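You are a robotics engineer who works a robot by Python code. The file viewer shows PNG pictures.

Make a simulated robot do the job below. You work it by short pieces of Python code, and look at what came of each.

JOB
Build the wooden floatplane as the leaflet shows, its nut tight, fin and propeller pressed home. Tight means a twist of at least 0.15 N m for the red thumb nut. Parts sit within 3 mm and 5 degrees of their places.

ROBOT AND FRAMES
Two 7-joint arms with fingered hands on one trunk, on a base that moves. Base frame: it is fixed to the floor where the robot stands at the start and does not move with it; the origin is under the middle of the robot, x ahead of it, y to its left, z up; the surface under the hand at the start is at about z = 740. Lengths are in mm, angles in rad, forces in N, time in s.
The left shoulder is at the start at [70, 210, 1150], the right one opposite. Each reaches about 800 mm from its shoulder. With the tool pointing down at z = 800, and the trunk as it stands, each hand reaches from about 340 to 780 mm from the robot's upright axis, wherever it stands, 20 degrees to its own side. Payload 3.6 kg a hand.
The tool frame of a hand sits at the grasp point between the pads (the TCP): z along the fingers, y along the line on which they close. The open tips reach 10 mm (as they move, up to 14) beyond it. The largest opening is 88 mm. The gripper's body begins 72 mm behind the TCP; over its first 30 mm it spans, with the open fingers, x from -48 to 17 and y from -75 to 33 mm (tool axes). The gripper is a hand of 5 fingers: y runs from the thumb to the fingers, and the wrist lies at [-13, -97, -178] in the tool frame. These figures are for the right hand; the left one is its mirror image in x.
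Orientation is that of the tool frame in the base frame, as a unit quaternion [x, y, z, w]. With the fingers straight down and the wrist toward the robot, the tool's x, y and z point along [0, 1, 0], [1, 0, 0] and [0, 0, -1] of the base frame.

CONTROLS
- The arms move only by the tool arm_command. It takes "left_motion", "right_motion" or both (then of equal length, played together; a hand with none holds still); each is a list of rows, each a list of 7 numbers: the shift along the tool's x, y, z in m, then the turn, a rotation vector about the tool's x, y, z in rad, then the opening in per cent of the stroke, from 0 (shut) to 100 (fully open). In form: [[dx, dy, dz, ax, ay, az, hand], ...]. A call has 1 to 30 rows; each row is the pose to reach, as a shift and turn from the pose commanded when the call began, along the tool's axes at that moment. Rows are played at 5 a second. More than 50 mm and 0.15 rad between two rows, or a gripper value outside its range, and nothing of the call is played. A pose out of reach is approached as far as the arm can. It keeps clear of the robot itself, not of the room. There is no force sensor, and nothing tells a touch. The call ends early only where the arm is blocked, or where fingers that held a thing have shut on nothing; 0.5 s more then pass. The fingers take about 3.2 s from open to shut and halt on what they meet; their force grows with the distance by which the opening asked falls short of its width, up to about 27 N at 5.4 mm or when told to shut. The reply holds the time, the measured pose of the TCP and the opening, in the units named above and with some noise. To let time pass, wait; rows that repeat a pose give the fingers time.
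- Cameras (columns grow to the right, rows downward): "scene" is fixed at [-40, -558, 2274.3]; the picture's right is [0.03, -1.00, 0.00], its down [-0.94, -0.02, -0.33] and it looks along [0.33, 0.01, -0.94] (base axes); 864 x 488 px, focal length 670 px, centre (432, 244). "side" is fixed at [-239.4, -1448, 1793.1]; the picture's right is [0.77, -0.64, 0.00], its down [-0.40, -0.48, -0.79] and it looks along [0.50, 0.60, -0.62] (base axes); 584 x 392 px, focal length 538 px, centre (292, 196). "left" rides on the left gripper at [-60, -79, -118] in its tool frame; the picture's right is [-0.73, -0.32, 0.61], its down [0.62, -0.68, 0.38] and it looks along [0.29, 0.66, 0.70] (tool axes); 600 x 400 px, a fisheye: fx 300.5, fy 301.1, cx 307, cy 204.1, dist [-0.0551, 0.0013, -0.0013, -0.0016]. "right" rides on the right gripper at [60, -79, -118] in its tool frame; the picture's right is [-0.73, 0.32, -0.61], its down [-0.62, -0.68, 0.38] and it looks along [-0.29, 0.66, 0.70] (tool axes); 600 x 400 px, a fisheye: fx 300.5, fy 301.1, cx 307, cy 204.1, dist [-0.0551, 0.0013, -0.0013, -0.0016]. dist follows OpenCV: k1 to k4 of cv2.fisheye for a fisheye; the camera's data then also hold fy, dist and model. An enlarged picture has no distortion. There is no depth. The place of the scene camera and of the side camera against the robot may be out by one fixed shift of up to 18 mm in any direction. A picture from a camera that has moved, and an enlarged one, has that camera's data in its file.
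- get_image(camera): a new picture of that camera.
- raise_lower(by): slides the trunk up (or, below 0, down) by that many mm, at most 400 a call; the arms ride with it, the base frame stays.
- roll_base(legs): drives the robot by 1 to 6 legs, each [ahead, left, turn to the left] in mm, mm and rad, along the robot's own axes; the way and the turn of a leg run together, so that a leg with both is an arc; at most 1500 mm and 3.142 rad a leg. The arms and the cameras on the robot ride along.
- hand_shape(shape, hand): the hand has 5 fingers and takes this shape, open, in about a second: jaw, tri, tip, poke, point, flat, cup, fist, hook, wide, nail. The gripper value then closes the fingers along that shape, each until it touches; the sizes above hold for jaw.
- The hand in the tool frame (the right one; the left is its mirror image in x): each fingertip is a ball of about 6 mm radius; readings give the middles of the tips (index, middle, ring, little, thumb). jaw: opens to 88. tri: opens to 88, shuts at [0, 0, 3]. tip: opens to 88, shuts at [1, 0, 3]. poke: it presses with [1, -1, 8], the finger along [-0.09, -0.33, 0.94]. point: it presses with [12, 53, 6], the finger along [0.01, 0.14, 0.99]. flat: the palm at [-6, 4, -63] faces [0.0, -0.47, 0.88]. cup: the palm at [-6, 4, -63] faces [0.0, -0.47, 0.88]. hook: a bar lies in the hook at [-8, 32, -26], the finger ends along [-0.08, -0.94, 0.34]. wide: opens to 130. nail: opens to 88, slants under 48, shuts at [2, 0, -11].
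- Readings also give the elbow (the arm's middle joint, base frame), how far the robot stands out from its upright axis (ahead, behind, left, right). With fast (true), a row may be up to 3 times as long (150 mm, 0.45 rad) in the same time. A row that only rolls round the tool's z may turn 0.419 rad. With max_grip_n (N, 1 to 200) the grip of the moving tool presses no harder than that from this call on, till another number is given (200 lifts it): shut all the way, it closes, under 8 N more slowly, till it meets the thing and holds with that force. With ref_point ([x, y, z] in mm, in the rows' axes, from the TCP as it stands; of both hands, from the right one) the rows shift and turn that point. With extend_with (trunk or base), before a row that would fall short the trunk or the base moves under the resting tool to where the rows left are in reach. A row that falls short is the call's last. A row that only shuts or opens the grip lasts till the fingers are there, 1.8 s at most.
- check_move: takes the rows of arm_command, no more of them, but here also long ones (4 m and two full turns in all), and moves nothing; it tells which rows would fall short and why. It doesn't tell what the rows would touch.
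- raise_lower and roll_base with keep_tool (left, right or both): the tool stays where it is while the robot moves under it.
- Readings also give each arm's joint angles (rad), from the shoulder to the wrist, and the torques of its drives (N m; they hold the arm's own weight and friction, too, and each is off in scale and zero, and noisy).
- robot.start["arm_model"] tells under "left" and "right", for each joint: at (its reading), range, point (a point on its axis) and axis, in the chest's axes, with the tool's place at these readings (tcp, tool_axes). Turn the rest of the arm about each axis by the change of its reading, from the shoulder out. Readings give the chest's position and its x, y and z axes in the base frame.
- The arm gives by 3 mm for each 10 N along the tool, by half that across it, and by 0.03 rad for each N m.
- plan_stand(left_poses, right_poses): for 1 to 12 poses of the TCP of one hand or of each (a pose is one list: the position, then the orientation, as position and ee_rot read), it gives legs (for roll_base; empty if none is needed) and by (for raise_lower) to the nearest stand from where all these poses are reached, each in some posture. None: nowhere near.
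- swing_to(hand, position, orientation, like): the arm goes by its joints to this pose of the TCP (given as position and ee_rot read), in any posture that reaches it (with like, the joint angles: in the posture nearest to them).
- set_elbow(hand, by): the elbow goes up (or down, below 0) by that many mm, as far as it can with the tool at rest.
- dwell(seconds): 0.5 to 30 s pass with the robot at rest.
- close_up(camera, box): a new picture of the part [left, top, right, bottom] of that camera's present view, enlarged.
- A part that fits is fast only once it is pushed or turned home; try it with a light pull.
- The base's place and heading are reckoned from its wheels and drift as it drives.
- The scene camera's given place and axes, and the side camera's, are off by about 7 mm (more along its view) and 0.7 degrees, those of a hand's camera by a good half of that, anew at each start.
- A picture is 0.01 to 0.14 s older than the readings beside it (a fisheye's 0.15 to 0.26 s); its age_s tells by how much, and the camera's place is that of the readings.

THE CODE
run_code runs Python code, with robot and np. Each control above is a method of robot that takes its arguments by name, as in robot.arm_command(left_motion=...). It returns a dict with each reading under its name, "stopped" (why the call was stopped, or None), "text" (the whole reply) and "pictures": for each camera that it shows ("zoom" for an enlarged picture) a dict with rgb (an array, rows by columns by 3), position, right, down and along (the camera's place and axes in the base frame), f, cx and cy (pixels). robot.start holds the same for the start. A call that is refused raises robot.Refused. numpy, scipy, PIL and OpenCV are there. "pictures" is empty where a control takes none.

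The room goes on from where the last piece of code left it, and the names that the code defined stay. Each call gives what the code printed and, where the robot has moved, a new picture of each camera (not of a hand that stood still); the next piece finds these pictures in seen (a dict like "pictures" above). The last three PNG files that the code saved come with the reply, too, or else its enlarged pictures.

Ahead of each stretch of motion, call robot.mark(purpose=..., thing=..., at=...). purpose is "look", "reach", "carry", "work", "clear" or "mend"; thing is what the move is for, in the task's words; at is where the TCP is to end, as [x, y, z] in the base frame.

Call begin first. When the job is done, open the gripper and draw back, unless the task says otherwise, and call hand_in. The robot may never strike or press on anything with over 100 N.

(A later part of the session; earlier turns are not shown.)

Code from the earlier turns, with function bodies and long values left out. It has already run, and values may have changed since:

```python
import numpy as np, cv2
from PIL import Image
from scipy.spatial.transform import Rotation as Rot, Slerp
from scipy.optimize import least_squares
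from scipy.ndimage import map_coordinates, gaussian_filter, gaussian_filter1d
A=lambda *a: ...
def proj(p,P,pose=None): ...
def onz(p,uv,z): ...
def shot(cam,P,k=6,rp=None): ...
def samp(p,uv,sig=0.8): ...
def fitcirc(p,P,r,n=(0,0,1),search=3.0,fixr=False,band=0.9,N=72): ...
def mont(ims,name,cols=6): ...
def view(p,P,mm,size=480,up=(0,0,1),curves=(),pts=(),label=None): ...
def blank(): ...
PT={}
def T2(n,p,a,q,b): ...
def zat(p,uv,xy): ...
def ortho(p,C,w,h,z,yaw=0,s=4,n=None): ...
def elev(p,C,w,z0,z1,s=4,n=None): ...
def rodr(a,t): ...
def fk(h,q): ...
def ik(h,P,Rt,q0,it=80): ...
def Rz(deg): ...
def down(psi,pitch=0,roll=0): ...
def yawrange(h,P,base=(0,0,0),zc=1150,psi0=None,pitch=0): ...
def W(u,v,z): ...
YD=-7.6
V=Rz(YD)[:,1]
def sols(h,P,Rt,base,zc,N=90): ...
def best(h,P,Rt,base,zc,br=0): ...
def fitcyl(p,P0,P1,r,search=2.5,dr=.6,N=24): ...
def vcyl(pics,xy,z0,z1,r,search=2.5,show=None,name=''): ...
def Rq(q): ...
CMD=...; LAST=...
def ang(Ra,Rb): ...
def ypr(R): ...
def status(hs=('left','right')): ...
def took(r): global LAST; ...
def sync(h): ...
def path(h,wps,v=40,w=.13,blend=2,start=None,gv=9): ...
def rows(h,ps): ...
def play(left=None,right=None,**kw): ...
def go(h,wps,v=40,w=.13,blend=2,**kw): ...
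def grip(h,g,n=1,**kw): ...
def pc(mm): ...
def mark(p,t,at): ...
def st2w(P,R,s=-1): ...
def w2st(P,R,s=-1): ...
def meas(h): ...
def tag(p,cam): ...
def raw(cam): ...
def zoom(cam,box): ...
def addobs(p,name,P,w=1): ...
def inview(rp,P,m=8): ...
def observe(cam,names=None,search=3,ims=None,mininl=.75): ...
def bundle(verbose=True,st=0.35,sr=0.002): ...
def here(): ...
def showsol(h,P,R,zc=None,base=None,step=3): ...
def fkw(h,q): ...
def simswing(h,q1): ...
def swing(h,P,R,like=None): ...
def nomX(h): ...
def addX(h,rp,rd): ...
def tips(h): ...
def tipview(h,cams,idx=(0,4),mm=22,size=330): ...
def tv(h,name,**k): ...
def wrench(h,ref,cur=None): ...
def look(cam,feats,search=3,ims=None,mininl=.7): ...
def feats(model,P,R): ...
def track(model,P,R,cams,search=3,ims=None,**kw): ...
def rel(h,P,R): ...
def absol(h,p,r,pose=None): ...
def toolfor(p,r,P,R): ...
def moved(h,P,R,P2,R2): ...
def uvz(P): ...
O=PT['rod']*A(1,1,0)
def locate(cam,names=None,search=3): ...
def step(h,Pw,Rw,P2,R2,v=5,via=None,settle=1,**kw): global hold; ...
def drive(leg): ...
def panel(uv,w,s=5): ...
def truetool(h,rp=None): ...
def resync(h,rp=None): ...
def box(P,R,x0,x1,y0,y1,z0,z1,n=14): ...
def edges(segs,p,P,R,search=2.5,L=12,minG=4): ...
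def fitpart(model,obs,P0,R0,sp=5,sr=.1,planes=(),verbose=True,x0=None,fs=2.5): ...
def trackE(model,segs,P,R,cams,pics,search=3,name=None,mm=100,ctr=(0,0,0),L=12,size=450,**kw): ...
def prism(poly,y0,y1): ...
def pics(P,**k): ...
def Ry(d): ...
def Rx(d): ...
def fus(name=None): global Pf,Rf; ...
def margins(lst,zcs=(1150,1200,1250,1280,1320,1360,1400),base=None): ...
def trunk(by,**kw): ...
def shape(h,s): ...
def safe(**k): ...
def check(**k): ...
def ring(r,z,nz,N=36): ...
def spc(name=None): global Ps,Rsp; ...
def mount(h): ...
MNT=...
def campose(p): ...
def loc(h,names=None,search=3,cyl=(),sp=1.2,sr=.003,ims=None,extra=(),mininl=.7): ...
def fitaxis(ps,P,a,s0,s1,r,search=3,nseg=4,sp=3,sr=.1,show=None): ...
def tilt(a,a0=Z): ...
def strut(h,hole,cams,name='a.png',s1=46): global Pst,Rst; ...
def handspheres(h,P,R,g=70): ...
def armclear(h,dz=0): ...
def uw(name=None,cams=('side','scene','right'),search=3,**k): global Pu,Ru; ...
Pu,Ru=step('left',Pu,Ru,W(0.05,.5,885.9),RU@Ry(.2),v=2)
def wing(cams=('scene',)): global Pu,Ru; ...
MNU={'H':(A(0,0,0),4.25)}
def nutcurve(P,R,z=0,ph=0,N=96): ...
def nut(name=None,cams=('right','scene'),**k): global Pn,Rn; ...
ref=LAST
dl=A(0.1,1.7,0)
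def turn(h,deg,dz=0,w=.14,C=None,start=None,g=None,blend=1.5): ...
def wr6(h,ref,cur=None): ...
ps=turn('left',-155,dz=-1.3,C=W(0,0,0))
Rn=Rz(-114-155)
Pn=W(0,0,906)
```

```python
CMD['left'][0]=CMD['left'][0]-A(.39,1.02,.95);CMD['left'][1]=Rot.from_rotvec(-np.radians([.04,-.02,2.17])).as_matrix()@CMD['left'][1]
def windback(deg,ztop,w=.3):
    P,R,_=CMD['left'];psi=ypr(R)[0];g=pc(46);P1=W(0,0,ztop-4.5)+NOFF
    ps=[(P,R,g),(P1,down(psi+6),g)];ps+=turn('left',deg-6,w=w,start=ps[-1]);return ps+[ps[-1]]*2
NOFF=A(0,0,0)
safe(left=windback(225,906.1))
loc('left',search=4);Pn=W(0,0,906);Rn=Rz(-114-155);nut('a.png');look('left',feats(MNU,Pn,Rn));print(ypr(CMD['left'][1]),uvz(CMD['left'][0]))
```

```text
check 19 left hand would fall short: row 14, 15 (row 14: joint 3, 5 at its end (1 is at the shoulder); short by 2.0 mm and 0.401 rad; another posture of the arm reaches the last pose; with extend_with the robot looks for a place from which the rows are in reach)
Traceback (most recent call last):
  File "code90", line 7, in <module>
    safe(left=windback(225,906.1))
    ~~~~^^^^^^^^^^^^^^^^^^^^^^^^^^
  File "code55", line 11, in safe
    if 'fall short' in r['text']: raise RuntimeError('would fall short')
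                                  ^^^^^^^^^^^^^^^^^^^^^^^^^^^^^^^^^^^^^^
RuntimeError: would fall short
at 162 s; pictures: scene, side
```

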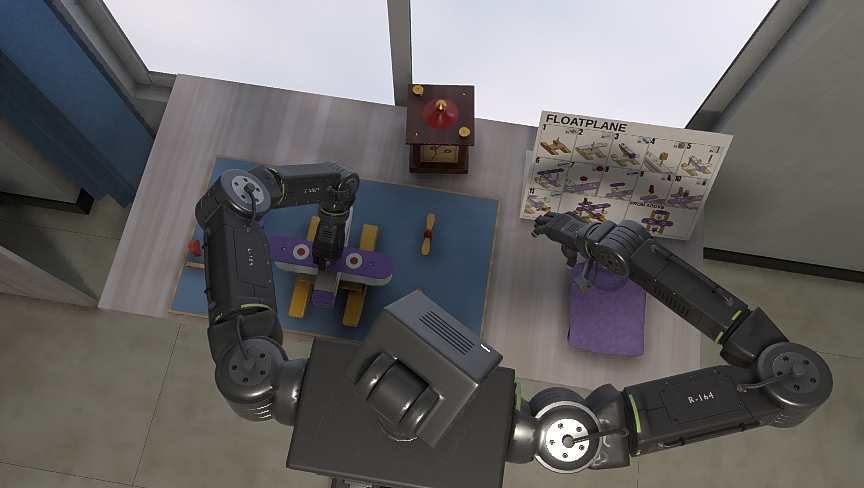

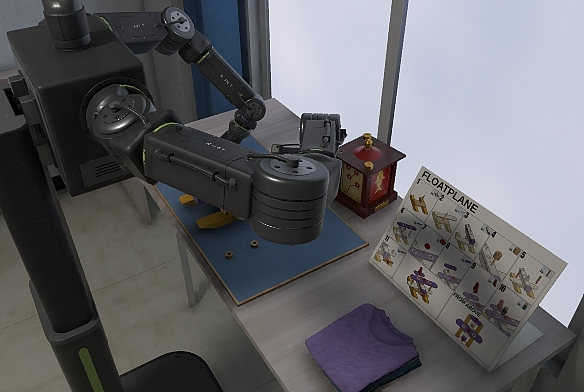

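```python
for d,w in((180,.3),(180,.2),(202,.3),(225,.2),(225,.14)):
    print(d,w,end=' ');check(left=windback(d,906.1,w))
for psi in(-15,-45,-75,-105,-135):
    o=sols('left',W(0,0,901),down(psi),here(),1359)
    q,m,E=o[1];ok=m>0;print(psi,'br1 q5',q[ok,4].min().round(2),q[ok,4].max().round(2),'q6',q[ok,5].min().round(2),q[ok,5].max().round(2),'best',q[m.argmax()])
```

```text
180 0.3 check 16 every row is in reach
180 0.2 check 21 every row is in reach
202 0.3 check 17 left hand would fall short: row 13, 14, 15, 16, 17 (row 13: joint 3, 5 at its end (1 is at the shoulder); short by 1.0 mm and 0.559 rad; another posture of the arm reaches the last pose; with extend_with the robot looks for a place from which the rows are in reach)
225 0.2 check 25 left hand would fall short: row 19, 20, 21 (row 19: joint 3, 5 at its end (1 is at the shoulder); short by 2.0 mm and 0.401 rad; another posture of the arm reaches the last pose; with extend_with the robot looks for a place from which the rows are in reach)
225 0.14 check 33 left hand would fall short: row 23, 24, 25, 26 (row 23: joint 3, 5 at its end (1 is at the shoulder); short by 1.0 mm and 0.506 rad; another posture of the arm reaches the last pose; with extend_with the robot looks for a place from which the rows are in reach)
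-15 br1 q5 -2.86 -2.84 q6 0.92 1.01 best [-0.22  0.53 -0.19  1.97 -2.84  0.99 -2.87]
-45 br1 q5 -2.73 2.82 q6 0.3 1.4 best [-0.16  0.53 -0.09  1.86 -2.34  1.04  2.62]
-75 br1 q5 -2.14 -0.1 q6 0.17 1.41 best [ 0.91  1.11 -1.66  1.68 -1.34  0.45  2.15]
-105 br1 q5 -1.74 -0.29 q6 0.58 1.38 best [ 1.16  0.97 -1.92  1.48 -0.91  0.74  1.44]
-135 br1 q5 -1.41 -0.37 q6 0.88 1.38 best [ 1.32  0.77 -2.16  1.32 -0.78  1.    1.  ]
at 162 s; pictures: scene, side
```

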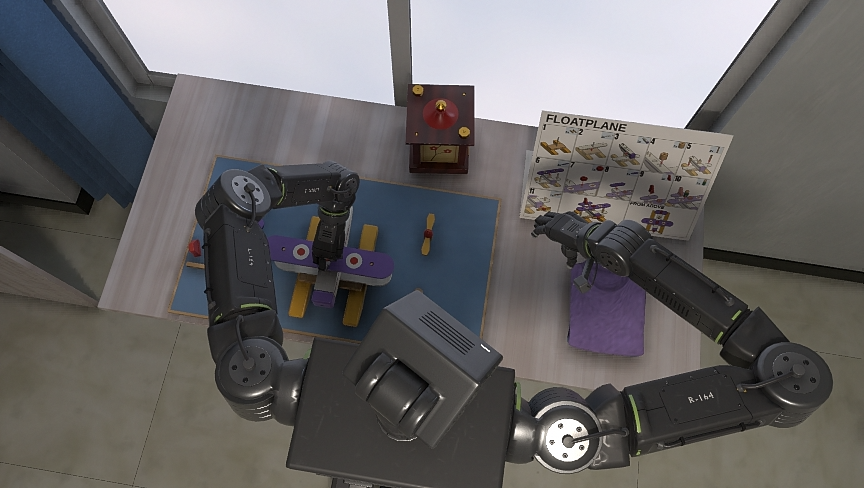

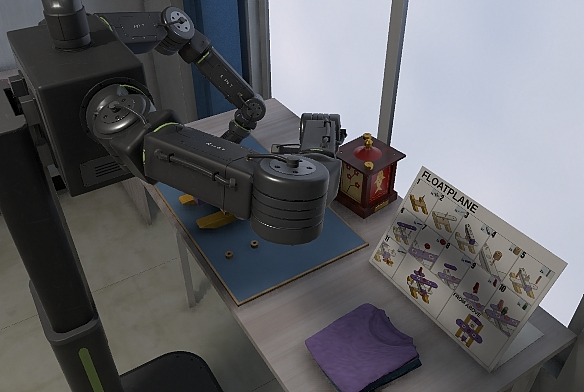

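```python
safe(left=windback(135,906.1))
c0=list(CMD['left']);loc('left',search=4);Pn=W(0,0,906);Rn=Rz(-114-150);nut('a.png');look('left',feats(MNU,Pn,Rn));print(ypr(CMD['left'][1]),uvz(CMD['left'][0]))
```

```text
check 14 every row is in reach
left P [ 431.36 -322.86  899.95] ypr [-59.78  -0.16   0.28] err [ 0.24  0.04 -1.65] [ 0.28 -0.16  0.13] w 45.6 q [ 1.47  0.98 -2.48  1.77 -0.62 -0.07  1.88] zc 1361.3 t 165.7
left loc [-0.04  0.6  -0.73] [-0.03 -0.09 -0.27] res 0.16 hoF hoN uR udL udR
right H[-0.01  0.93  0.  ]
scene H[-0.04  0.17  0.  ]
part P [ 430.91 -322.62  906.46] yaw,pitch,roll [95.81  1.39  0.84] holes 0.19 edges 75/118 sd [0.04 0.05 0.05] [0.15 0.21 0.48]
top [ -0.24   0.25 906.46] bottom [ -0.37  -0.15 891.47] in hand [-0.3  0.2 -5.6]
left H[-0.1  -0.12  0.  ]
[-60.19   0.07   0.07] [ -0.12   0.59 900.87]
at 166 s; pictures: scene, left, side, a.png
```

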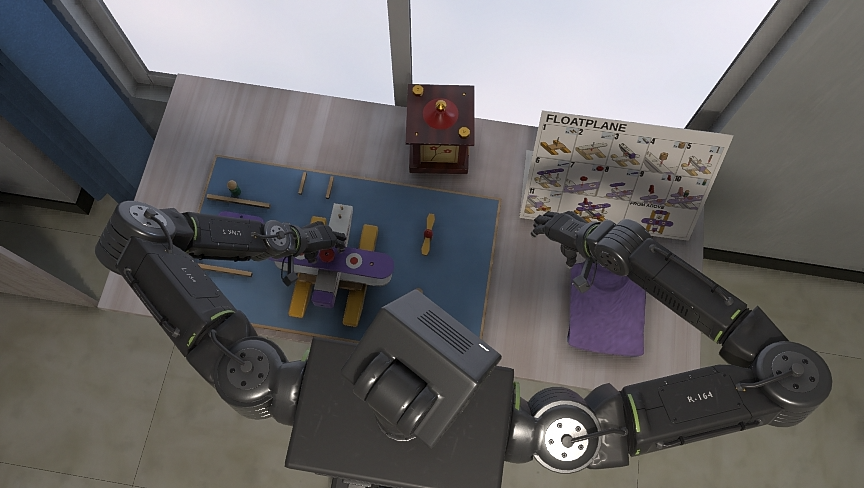

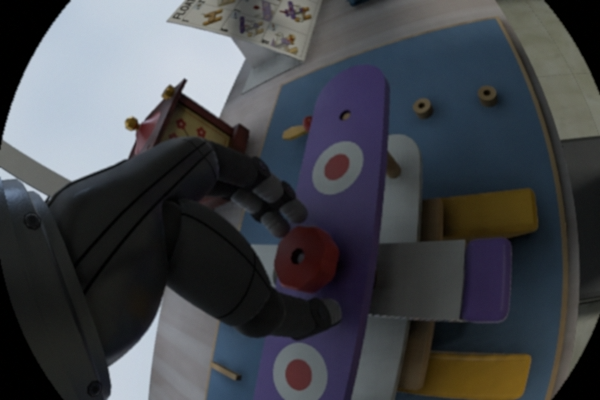

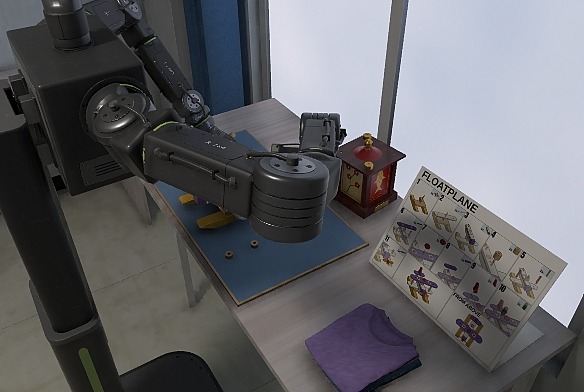

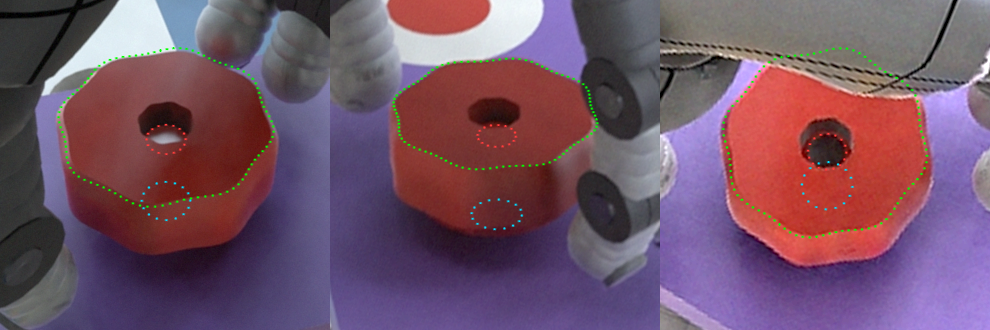

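```python
ps=turn('left',90,w=.3);safe(left=ps)
def stroke(deg,dz,w=.2,F=8):
    P,R,_=CMD['left'];ps=[(P,R,0)];ps+=turn('left',-deg,dz=dz,w=w,start=ps[0]);ps+=[ps[-1]]*2
    play(left=ps,max_grip_n=F);wr6('left',None)
try: stroke(225,-1.5)
except robot.Refused as e: print(e);stroke(225,-1.5,w=.147)
def nutrel(name='a.png'):
    """nut height and turn from the left camera, without touching the commanded pose"""
    c0=list(CMD['left']);loc('left',search=4);psi=ypr(CMD['left'][1])[0];tz=uvz(CMD['left'][0])
    s=shot('left',Pn,3.5);Q,rr,inl=fitcirc(s,Pn,4.25,search=2.5);z=zat(s,proj(s,Q),W(0,0,0))[2];C=onz(s,proj(s,Q),z)
    t=np.arange(144)*2*np.pi/144;D=np.stack([np.cos(t),np.sin(t),0*t],1);rs=np.linspace(14.2,17,57)
    Gm=np.linalg.norm(gaussian_filter1d(samp(s,proj(s,C+D[:,None]*rs[None,:,None])),3,axis=1,order=1),axis=-1)**.5
    phs=np.arange(0,45,.5);sc=[sum(np.interp(15.7+.55*np.cos(8*(t[i]-np.radians(f))),rs,Gm[i]) for i in range(144)) for f in phs];f=phs[int(np.argmax(sc))]
    print('NUT top z %.2f  lobe %.1f  hand psi %.1f  lobe-hand %.1f  tcp'%(z,f,psi,(f-psi)%45),tz)
    if name: mont([view(p,C-A(0,0,10),26,300,curves=[nutcurve(C,np.eye(3),0,np.radians(f),48)])[0] for p in [s]+pics(C,right=6)],name)
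    CMD['left']=c0;Pn[2]=z;return z,f
wing();nutrel()
```

```text
check 7 every row is in reach
left P [ 431.16 -323.36  900.05] ypr [30.09  0.14  0.21] err [ 0.08 -1.06 -0.82] [0.16 0.01 0.28] w 45.6 q [ 1.07  0.87 -1.99  1.96  0.28 -1.38  2.25] zc 1358.8 t 167.8
left P [ 431.16 -323.06  899.95] ypr [165.13   0.39   0.13] err [ 0.08 -0.76  0.58] [0.02 0.33 0.33] w 22.8 q [ 1.38  0.51 -2.29  1.25 -1.09  1.31  0.42] zc 1359.2 t 174.1
tau [15.64  2.75  4.58 -0.77 -0.7   0.13 -0.09] axes z [ 0.    0.98  0.17 -0.68  0.73 -0.25  0.8 ]
scene L[-0.    0.07  0.  ] Rt[-0.    0.03  0.  ] dL[0.05 0.06 0.  ] dR[0.02 0.05 0.  ]
part P [ 431.58 -322.17  887.  ] yaw,pitch,roll [-8.12  0.    0.  ] holes 0.03 edges 0/0 sd [0.04 0.04 0.02] [0.01 0.01 0.03]
[  0.36   0.78 887.  ]
left loc [-0.08  0.34  1.28] [-0.05  0.04  0.42] res 0.06 aC uL uR
NUT top z 905.59  lobe 8.5  hand psi 165.2  lobe-hand 23.3  tcp [ -0.24   0.91 900.65]
at 174 s; pictures: scene, left, side, a.png
```

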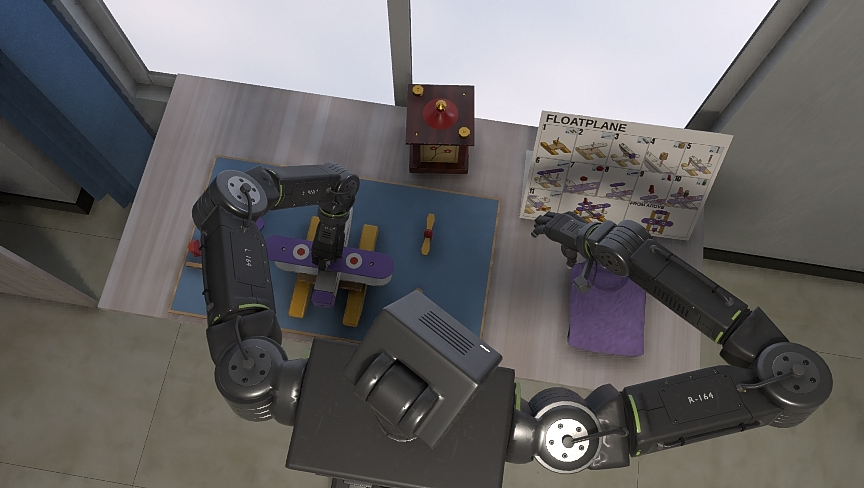

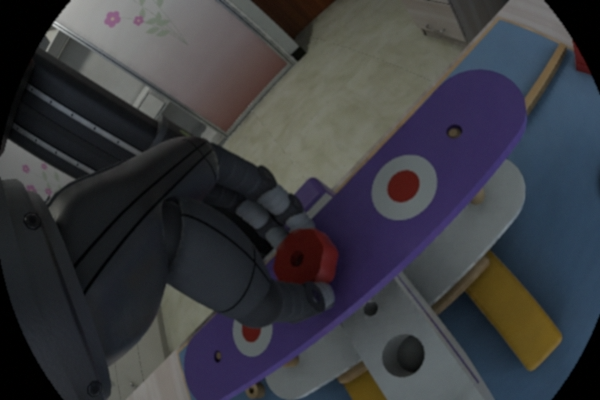

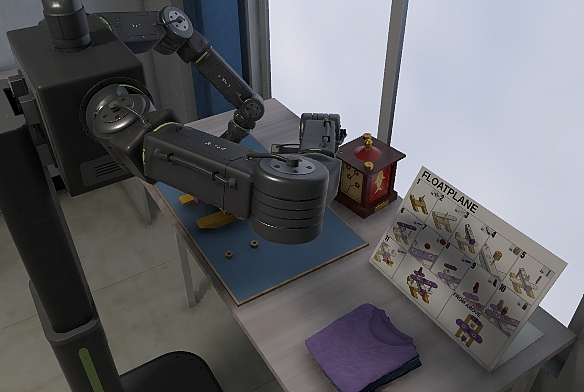

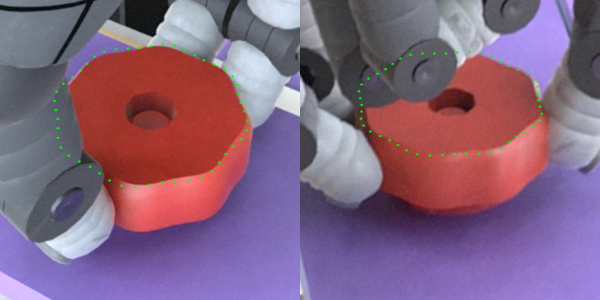

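```python
Rh=down(60,15);Hs=W(-88,-64,812)
mark('work','red thumb nut',W(0,0,901))
pl=windback(225,905.6);r0=tuple(CMD['right'])
pr=[r0]+path('right',[(W(-95,-210,905),Rh,pc(25),40),(Hs+A(0,0,25)-15*V,Rh,pc(14),36),(Hs,Rh,pc(14),14)]);pr+=[pr[-1]]*2
check(right=pr);play(left=pl,right=pr)
loc('right',search=5,sp=3,sr=.006,cyl=[(PT['wR'],815,860,7)]);print(LAST['right_fingertips'])
T=CMD['right'][0]+A(LAST['right_fingertips'])@CMD['right'][1].T;print(uvz(T))
ims=[view(p,W(-88,-64,790),45,400,curves=[box(W(0,-64,0),Rz(YD),-125,-40,-17,17,753.3,788.3)])[0] for p in pics(W(-88,-64,790),right=2.5,side=6)]
ims+=[elev(p,W(0,0,0),50,865,915,8) for p in pics(W(0,0,890),right=5)]
mont(ims,'a.png');nutrel(None)
```

```text
check 20 every row is in reach
left P [ 430.76 -324.66  901.35] ypr [30.09  0.08  0.31] err [-0.36 -1.76  0.25] [0.31 0.08 0.28] w 46.3 q [ 1.03  0.87 -1.93  1.96  0.28 -1.4   2.21] zc 1360.4 t 180.0
right P [ 334.21 -376.99  813.65] ypr [60.01 14.83  0.14] err [-1.22 -2.29  1.65] [-0.08  0.21  0.04] w 13.1 q [ 0.58  0.07 -1.73  1.23 -0.1  -0.34  0.88] zc 1360.4 t 180.0
right loc [ 0.05 -0.56 -0.  ] [ 0.    0.   -0.01] res 0.0 cyl
[[4.8, 13.0, 3.0], [-8.5, 13.3, 3.9], [-23.4, 13.8, -0.6], [-36.9, 14.8, -10.5], [-0.6, -12.9, 1.9]]
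[[-87.23 -50.39 812.47]
 [-74.74 -54.98 811.68]
 [-61.22 -61.29 816.15]
 [-49.35 -67.91 825.97]
 [-91.89 -75.84 806.83]]
left loc [ 0.18 -0.04 -0.16] [0.08 0.03 0.42] res 0.04 aC uR udR
NUT top z 905.48  lobe 21.5  hand psi 30.2  lobe-hand 36.3  tcp [  0.19  -0.02 900.94]
at 180 s; pictures: scene, right, left, side, a.png
```

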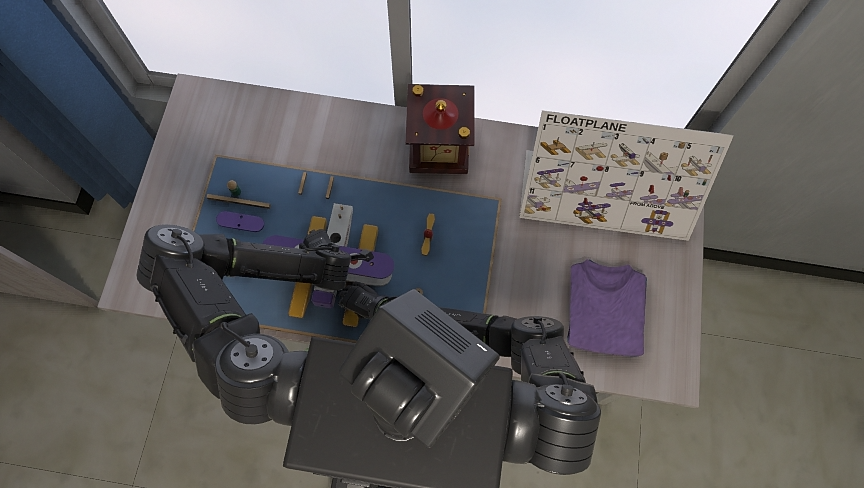

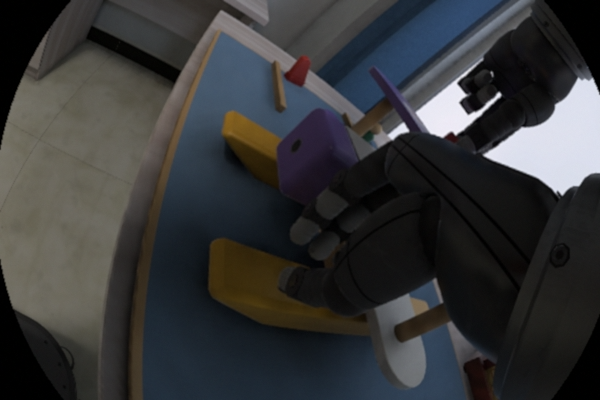

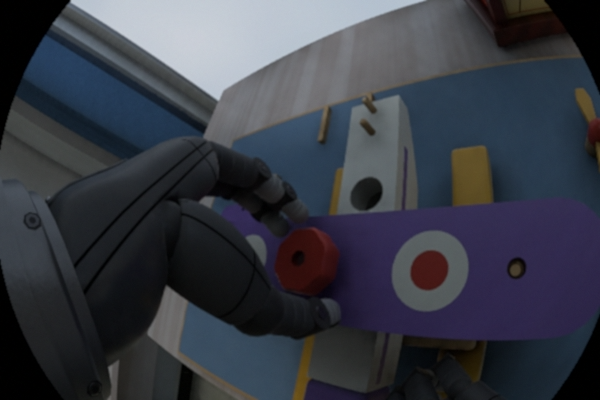

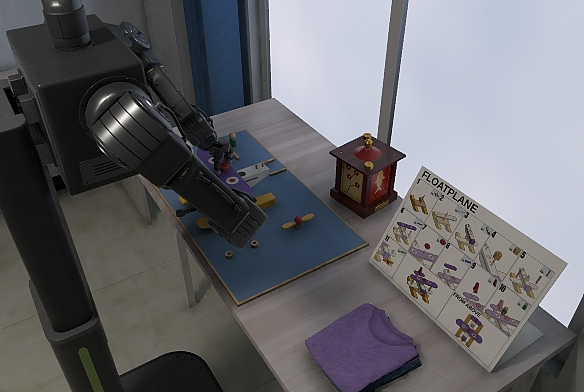

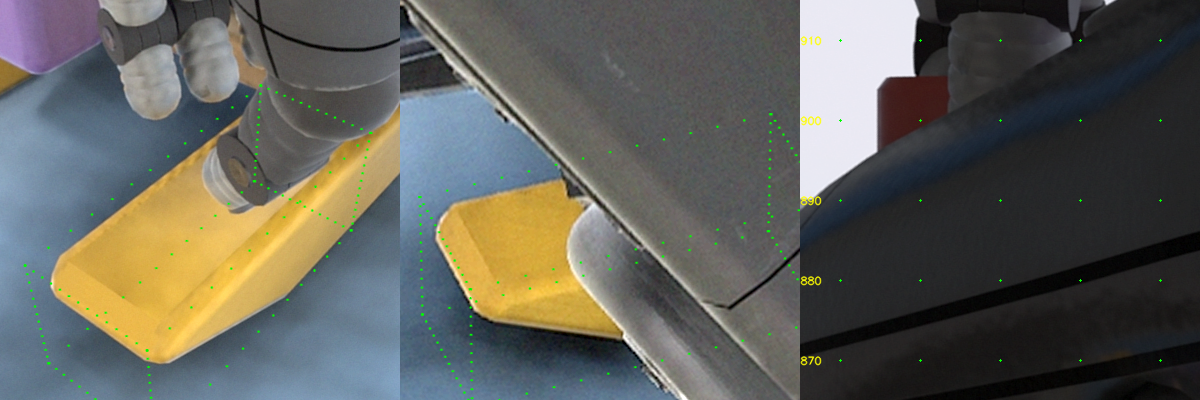

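```python
refR=LAST;mark('work','steady the floats',W(-86,-63,794.5))
P1=W(-86,-63,794.5);ps=path('right',[(P1+A(0,0,8),Rh,0,6),(P1,Rh,0,4)]);play(right=ps+[ps[-1]],max_grip_n=8);wrench('right',refR)
def windback(deg,ztop,w=.26):
    P,R,_=CMD['left'];psi=ypr(R)[0];g=pc(50);P1=W(0,0,ztop-4.5)+NOFF
    ps=[(P,R,g),(P1,down(psi+6),g)];ps+=turn('left',deg-6,w=w,start=ps[-1]);return ps+[ps[-1]]
mark('work','red thumb nut',W(0,0,900));stroke(225,-.9);nutrel();wrench('right',refR)
```

```text
right P [ 335.31 -375.09  795.05] ypr [60.01 14.83  0.14] err [-2.23 -1.12  0.55] [-0.08  0.21  0.04] w 0.1 q [ 0.55  0.04 -1.7   1.13 -0.14 -0.28  0.88] zc 1360.4 t 182.0
dtau [-0.98 -0.5  -0.37 -0.65 -0.03 -0.02 -0.01] F on hand [-1.74 -4.24  5.6 ]
left P [ 430.86 -323.56  899.35] ypr [165.04   0.32   0.04] err [-0.26 -0.66 -0.85] [0.04 0.32 0.24] w 22.8 q [ 1.38  0.5  -2.3   1.24 -1.08  1.31  0.42] zc 1360.8 t 188.3
tau [16.02  1.91  5.44 -0.6  -0.38  0.21 -0.13] axes z [ 0.    0.98  0.16 -0.67  0.74 -0.25  0.8 ]
left loc [0.47 1.42 0.12] [ 0.15 -0.02  0.44] res 0.06 aC uL uR udL
NUT top z 904.83  lobe 8.5  hand psi 165.2  lobe-hand 23.3  tcp [  0.27   1.47 900.32]
dtau [-0.8  -1.06 -0.8  -0.6   0.04 -0.04  0.  ] F on hand [-1.93 -5.47  6.99]
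at 188 s; pictures: scene, right, left, side, a.png
```

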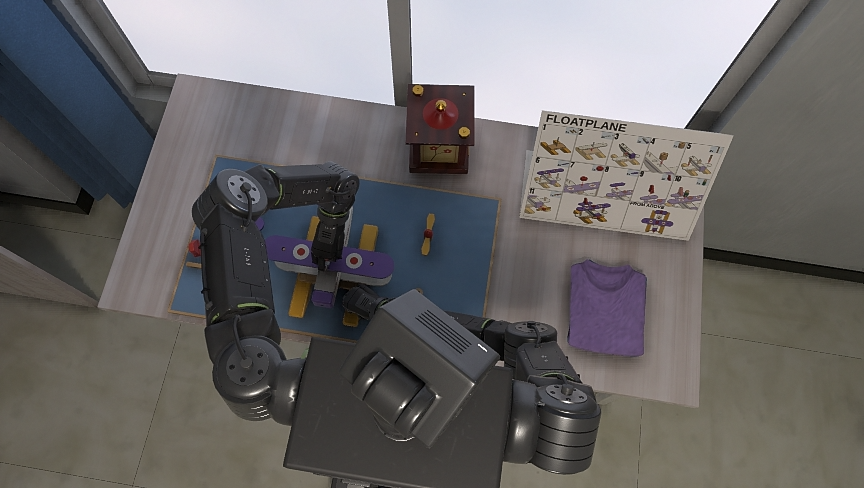

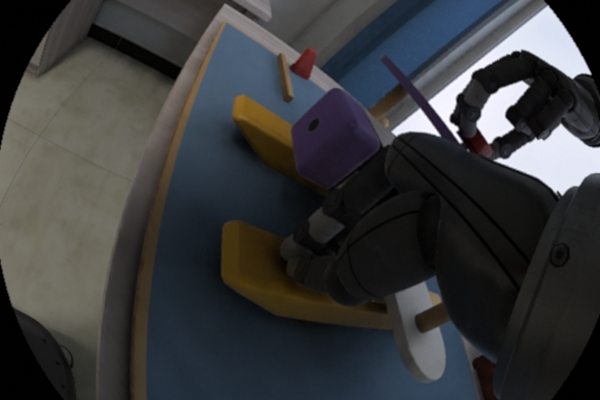

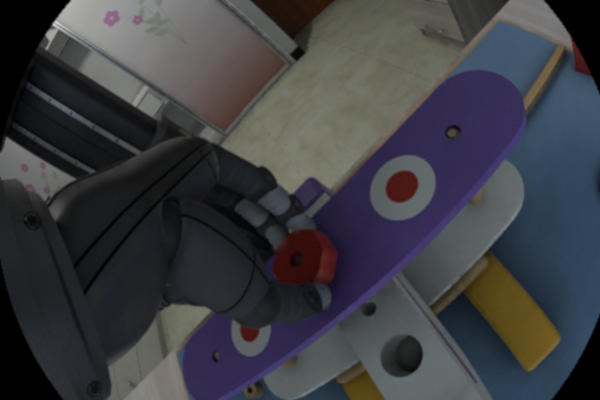

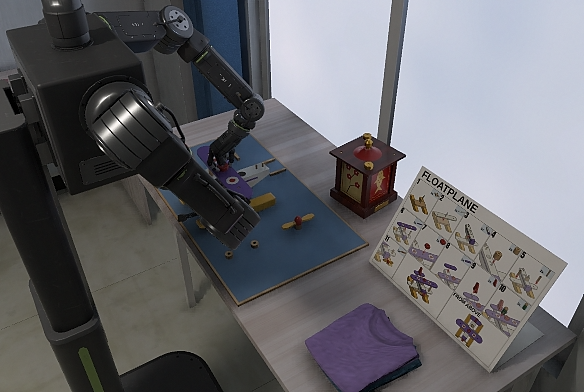

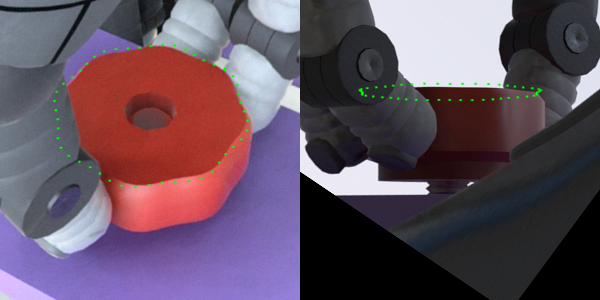

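```python
TAU=[]
for i in range(2):
    play(left=windback(225,Pn[2]));stroke(225,-.8);TAU.append(LAST['left_joint torques']);Pn[2]-=.78;z,f=nutrel()
    if abs((f-165.2)%45-23.3)>4: break
wing()
Image.fromarray(elev(shot('right',W(0,0,892),5),W(0,0,0),50,880,910,12)).save('b.png')
```

```text
left P [ 430.66 -323.46  899.45] ypr [30.35  0.06 -0.1 ] err [-0.46 -0.56 -0.88] [-0.06 -0.1   0.54] w 51.1 q [ 1.05  0.87 -1.97  1.96  0.28 -1.38  2.24] zc 1358.7 t 193.6
left P [ 430.76 -322.86  899.35] ypr [165.13   0.21   0.27] err [-0.36  0.04 -0.18] [-0.21  0.27  0.33] w 24.2 q [ 1.37  0.51 -2.27  1.25 -1.1   1.32  0.43] zc 1358.3 t 199.9
tau [15.54  2.15  5.41 -0.43 -0.24  0.27 -0.06] axes z [ 0.    0.98  0.17 -0.69  0.73 -0.25  0.8 ]
left loc [ 0.07  0.53 -0.01] [-0.05 -0.    0.94] res 0.1 aC uL uR udL
NUT top z 904.09  lobe 22.0  hand psi 165.8  lobe-hand 36.2  tcp [  0.     0.54 899.51]
scene L[0.66 0.19 0.  ] Rt[0.45 0.17 0.  ] dL[0.68 0.18 0.  ] dR[0.5  0.21 0.  ]
part P [ 432.15 -321.98  887.  ] yaw,pitch,roll [-8.18  0.    0.  ] holes 0.04 edges 0/0 sd [0.04 0.04 0.02] [0.01 0.01 0.03]
[  0.9    1.05 887.  ]
at 200 s; pictures: scene, side, a.png, b.png
```

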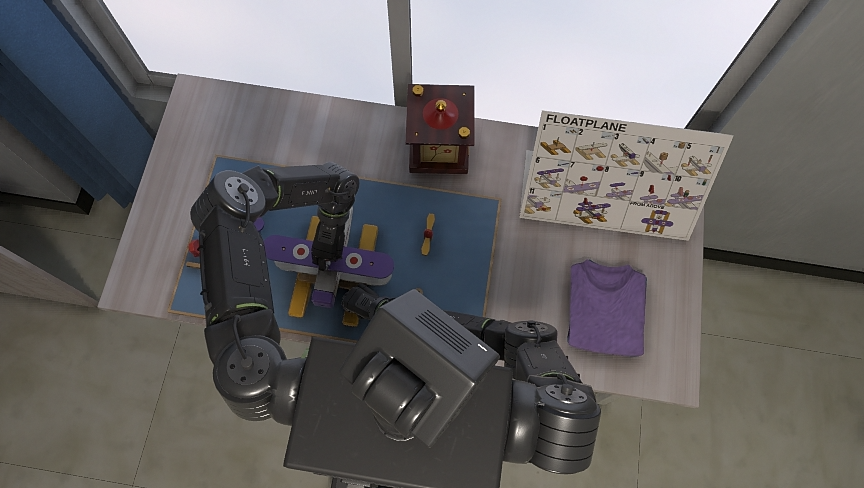

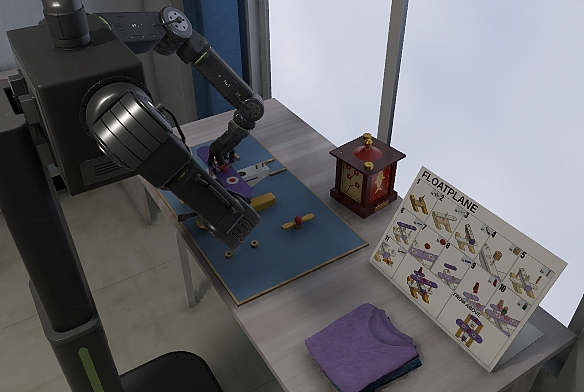

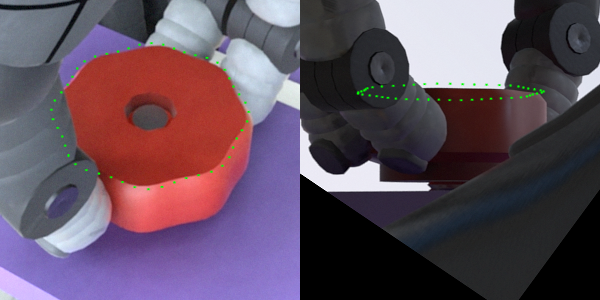

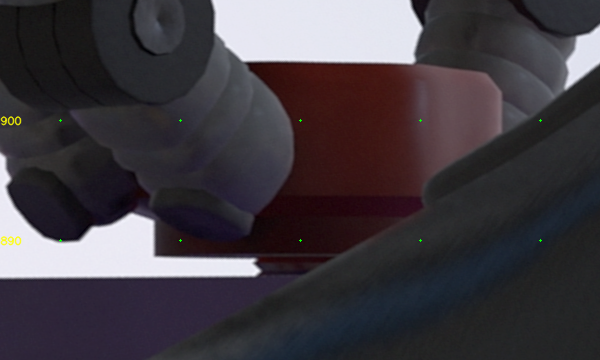

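```python
NOFF=A(.4,-.2,.3);O=O+A(.5,.2,0)
def gap(name='b.png'): Image.fromarray(elev(shot('right',W(0,0,892),5),W(0,0,0),50,882,907,12)).save(name)
NOFF=A(0,-.4,.3)
play(left=windback(225,Pn[2]));stroke(225,-.7);TAU.append(LAST['left_joint torques']);Pn[2]-=.78;wing();z,f=nutrel();gap()
```

```text
left P [ 431.06 -323.56  899.65] ypr [30.6   0.04  0.16] err [-0.56 -0.46 -0.24] [0.16 0.04 0.8 ] w 51.0 q [ 1.06  0.86 -1.98  1.95  0.29 -1.39  2.24] zc 1359.0 t 205.4
left P [ 431.86 -323.77  898.25] ypr [164.97   0.14   0.18] err [ 0.24 -0.67 -0.94] [-0.14  0.18  0.17] w 24.5 q [ 1.37  0.51 -2.27  1.24 -1.11  1.32  0.43] zc 1359.2 t 211.9
tau [16.04  2.38  5.55  0.06 -0.15  0.05 -0.09] axes z [ 0.    0.98  0.18 -0.69  0.73 -0.25  0.8 ]
scene L[0.55 0.37 0.  ] Rt[0.36 0.36 0.  ] dL[0.55 0.39 0.  ] dR[0.42 0.38 0.  ]
part P [ 432.62 -321.61  887.  ] yaw,pitch,roll [-8.24  0.    0.  ] holes 0.03 edges 0/0 sd [0.04 0.04 0.02] [0.01 0.01 0.03]
[  0.84   1.22 887.  ]
left loc [0.2  1.16 0.37] [-0.03  0.17  0.1 ] res 0.73 aC uL uR udL
NUT top z 902.98  lobe 18.0  hand psi 164.9  lobe-hand 33.1  tcp [  0.1    0.78 899.56]
at 212 s; pictures: scene, side, a.png, b.png
```

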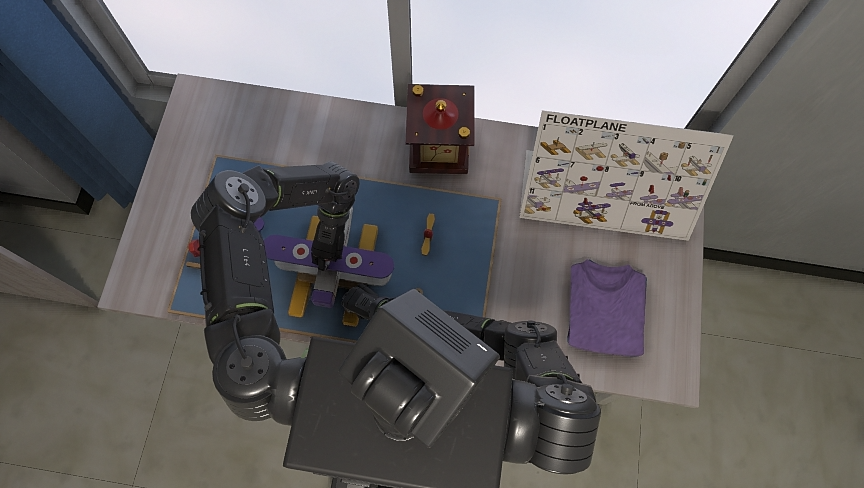

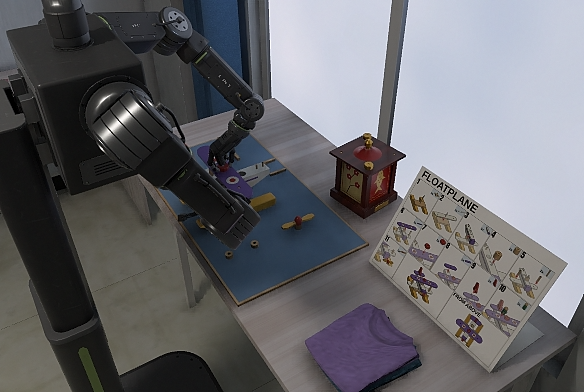

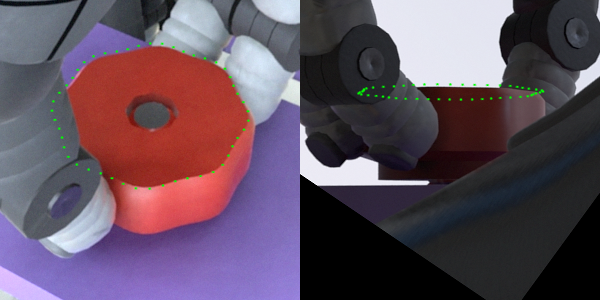

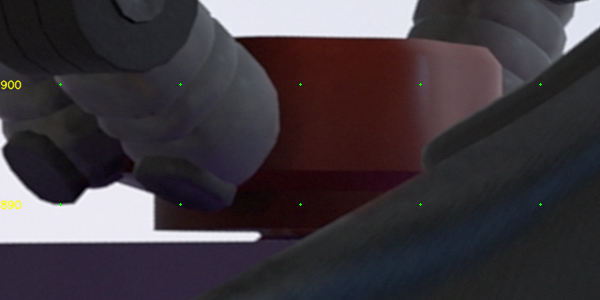

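```python
def follow():
    """move the plane's frame with the upper wing"""
    global O
    P0,R0=Pu.copy(),Ru.copy();wing();D=Ru@R0.T;O=(Pu+D@(O-P0))*A(1,1,0);PT['aC']=Pu+D@(PT['aC']-P0)
O=O+A(.47,.37,0);PT['aC']=PT['aC']+A(1.05,.55,0)
play(left=windback(225,903.3));stroke(225,-.5);TAU.append(LAST['left_joint torques']);Pn[2]=902.5;follow();z,f=nutrel();gap()
```

```text
left P [ 433.36 -322.97  899.35] ypr [30.35 -0.26 -0.01] err [ 1.27 -0.24  0.25] [-0.14  0.21  0.54] w 50.7 q [ 1.04  0.87 -1.96  1.95  0.28 -1.38  2.23] zc 1358.6 t 217.2
left P [ 431.26 -322.56  897.35] ypr [165.04  -0.09   0.07] err [-0.83  0.17 -1.25] [-0.09 -0.07  0.24] w 26.4 q [ 1.37  0.51 -2.28  1.25 -1.1   1.31  0.43] zc 1358.2 t 223.5
tau [16.65  2.05  5.68  0.31  0.04  0.27 -0.14] axes z [ 0.    0.98  0.17 -0.68  0.73 -0.25  0.8 ]
scene L[0.29 0.13 0.  ] Rt[0.09 0.15 0.  ] dL[0.29 0.18 0.  ] dR[0.2  0.17 0.  ]
part P [ 432.83 -321.45  887.  ] yaw,pitch,roll [-8.29  0.    0.  ] holes 0.03 edges 0/0 sd [0.04 0.04 0.02] [0.01 0.01 0.03]
[  0.62   0.97 887.  ]
left loc [ 0.5   1.38 -0.43] [-0.12  0.06  0.86] res 0.2 aC uL uR udL
NUT top z 902.43  lobe 12.5  hand psi 165.7  lobe-hand 26.8  tcp [  0.17   0.86 898.17]
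at 224 s; pictures: scene, side, a.png, b.png
```

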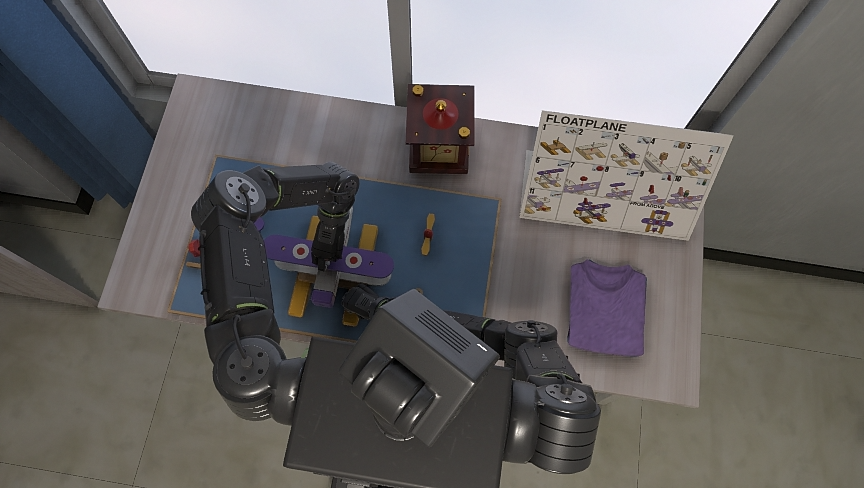

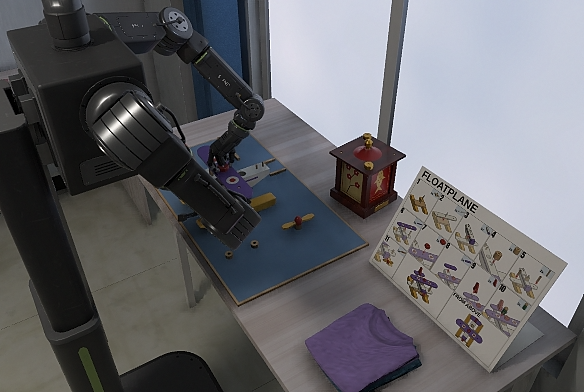

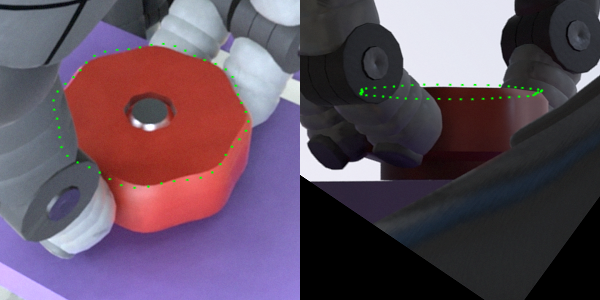

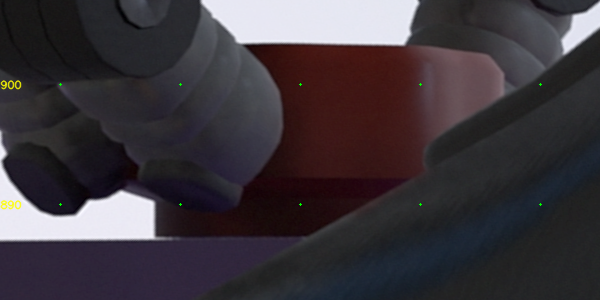

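```python
def lobe(s,C):
    c=campose(s)[0];t0=np.arctan2(C[1]-c[1],C[0]-c[0]);t=t0+np.radians(np.arange(-70,56,1.5));D=np.stack([np.cos(t),np.sin(t),0*t],1);rs=np.linspace(12,20,161)
    I=samp(s,proj(s,C+D[:,None]*rs[None,:,None]));m=(I[...,0]-I[...,1:].max(-1))/(I.max(-1)+5)
    r=rs[gaussian_filter1d(m,3,axis=1,order=1).argmin(1)]
    M=np.stack([1+0*t,np.cos(t),np.sin(t),np.cos(8*t),np.sin(8*t)],1);x=least_squares(lambda x:M@x-r,[16,0,0,0,0],loss='soft_l1',f_scale=.15).x
    return np.degrees(np.arctan2(x[4],x[3]))/8%45,np.hypot(x[3],x[4])
NIM=[]
def nutstate():
    C=W(0,0,902.4);s=shot('left',C,3.5);f,amp=lobe(s,C);psi=ypr(CMD['left'][1])[0]
    print('  psi %.0f lobe-in-hand %.1f (amp %.2f) tau'%(psi,(f-psi)%45,amp),A(LAST['left_joint torques'])[3:],'tips',A(LAST['left_fingertips'])[[0,1,4],:2].ravel());NIM.append(view(s,C-A(0,0,6),28,260,label='psi %.0f'%psi)[0]);mont(NIM[-5:],'a.png');return (f-psi)%45
nutstate()
NOFF=A(0,-.4,.6);play(left=windback(180,902.6))
stroke(40,0,w=.15,F=12);nutstate();follow()
```

```text
psi 165 lobe-in-hand 38.3 (amp 0.37) tau [ 0.31  0.04  0.27 -0.14] tips [ -6.5  17.8   6.9  17.7   0.1 -19.2]
left P [ 432.76 -324.67  898.25] ypr [-14.71  -0.09   0.07] err [ 0.45 -2.09 -0.45] [0.09 0.07 0.49] w 49.1 q [ 1.17  1.04 -2.14  1.95  0.01 -0.76  1.74] zc 1359.9 t 228.5
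left P [ 432.66 -324.77  897.95] ypr [-54.64  -0.03  -0.11] err [ 0.35 -2.19 -0.75] [-0.03  0.11  0.56] w 23.9 q [ 1.38  1.03 -2.35  1.79  0.01 -0.13  1.27] zc 1359.3 t 231.9
tau [10.76  2.49  5.3   1.98 -0.25  0.16 -0.05] axes z [ 0.    0.98  0.1  -0.58  0.77 -0.58  0.8 ]
  psi -55 lobe-in-hand 37.6 (amp 0.30) tau [ 1.98 -0.25  0.16 -0.05] tips [ -6.8  16.8   6.6  17.3  -1.1 -20.7]
scene Rt[-0.02 -0.03  0.  ] dR[0.03 0.   0.  ]
part P [ 432.94 -321.48  887.  ] yaw,pitch,roll [-8.36  0.    0.  ] holes 0.02 edges 0/0 sd [0.24 0.07 0.02] [0.01 0.01 0.17]
[  0.53   0.78 887.  ]
at 232 s; pictures: scene, left, side, a.png
```

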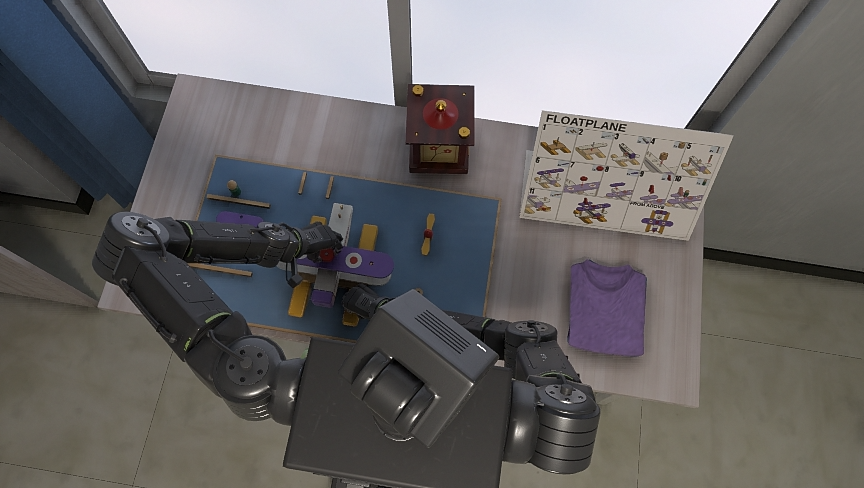

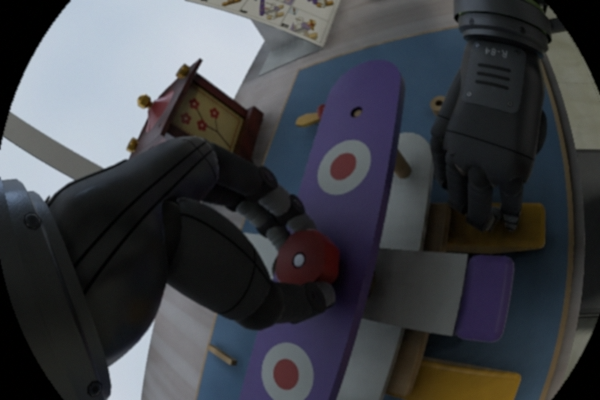

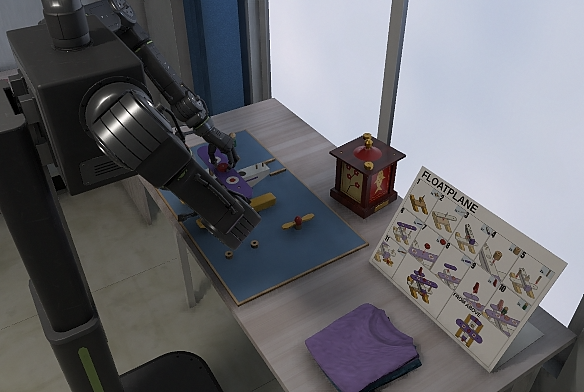

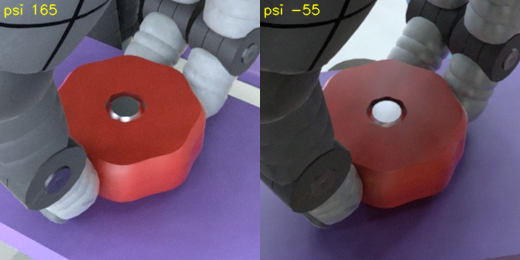

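```python
def twist(deg,**kw):
    ps=turn('left',-deg,w=.13);play(left=ps+[ps[-1]],**kw);return nutstate()
l0=37.6
for i in range(4):
    l=twist(30);d=(l-l0+10)%45-10
    if d>3 or LAST['left_joint torques'][6]<-.2: break
follow();gap()
```

```text
left P [ 432.36 -324.97  897.95] ypr [-84.78   0.11  -0.12] err [ 0.05 -2.39 -0.75] [-0.12  0.11  0.42] w 23.6 q [ 1.48  0.9  -2.49  1.6  -0.19  0.31  1.18] zc 1359.1 t 233.6
  psi -85 lobe-in-hand 38.6 (amp 0.37) tau [ 0.42 -0.15  0.11 -0.12] tips [ -6.8  16.8   6.6  17.3  -1.1 -20.7]
left P [ 431.76 -324.67  897.15] ypr [-114.87    0.16   -0.2 ] err [-0.55 -2.09 -1.55] [-0.06  0.25  0.32] w 23.0 q [ 1.36  0.84 -2.25  1.41 -0.61  0.76  1.14] zc 1358.8 t 235.2
  psi -115 lobe-in-hand 36.4 (amp 0.37) tau [-0.37  0.04 -0.05 -0.1 ] tips [ -8.6  17.4   6.6  17.3  -0.5 -19.6]
left P [ 431.66 -324.77  896.85] ypr [-144.68    0.21   -0.15] err [-0.65 -2.19 -1.85] [0.   0.26 0.52] w 23.4 q [ 1.31  0.71 -2.17  1.26 -0.81  1.08  0.89] zc 1359.7 t 236.9
  psi -145 lobe-in-hand 37.3 (amp 0.39) tau [-0.59 -0.2  -0.04 -0.11] tips [ -8.6  17.4   6.6  17.3  -0.5 -19.6]
left P [ 432.26 -324.27  897.05] ypr [-174.65    0.16   -0.01] err [-0.05 -1.69 -1.65] [-0.01  0.16  0.54] w 23.4 q [ 1.33  0.58 -2.21  1.21 -0.98  1.27  0.61] zc 1358.8 t 238.7
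  psi -175 lobe-in-hand 38.2 (amp 0.43) tau [-0.51 -0.03  0.32 -0.08] tips [ -8.6  17.4   6.6  17.3  -0.5 -19.6]
scene L[1.07 0.38 0.  ] Rt[0.67 0.39 0.  ] dL[1.01 0.38 0.  ] dR[0.78 0.41 0.  ]
part P [ 433.82 -321.09  887.  ] yaw,pitch,roll [-8.47  0.    0.  ] holes 0.03 edges 0/0 sd [0.04 0.04 0.02] [0.01 0.01 0.03]
[  1.25   1.3  887.  ]
at 239 s; pictures: scene, left, side, a.png, b.png
```

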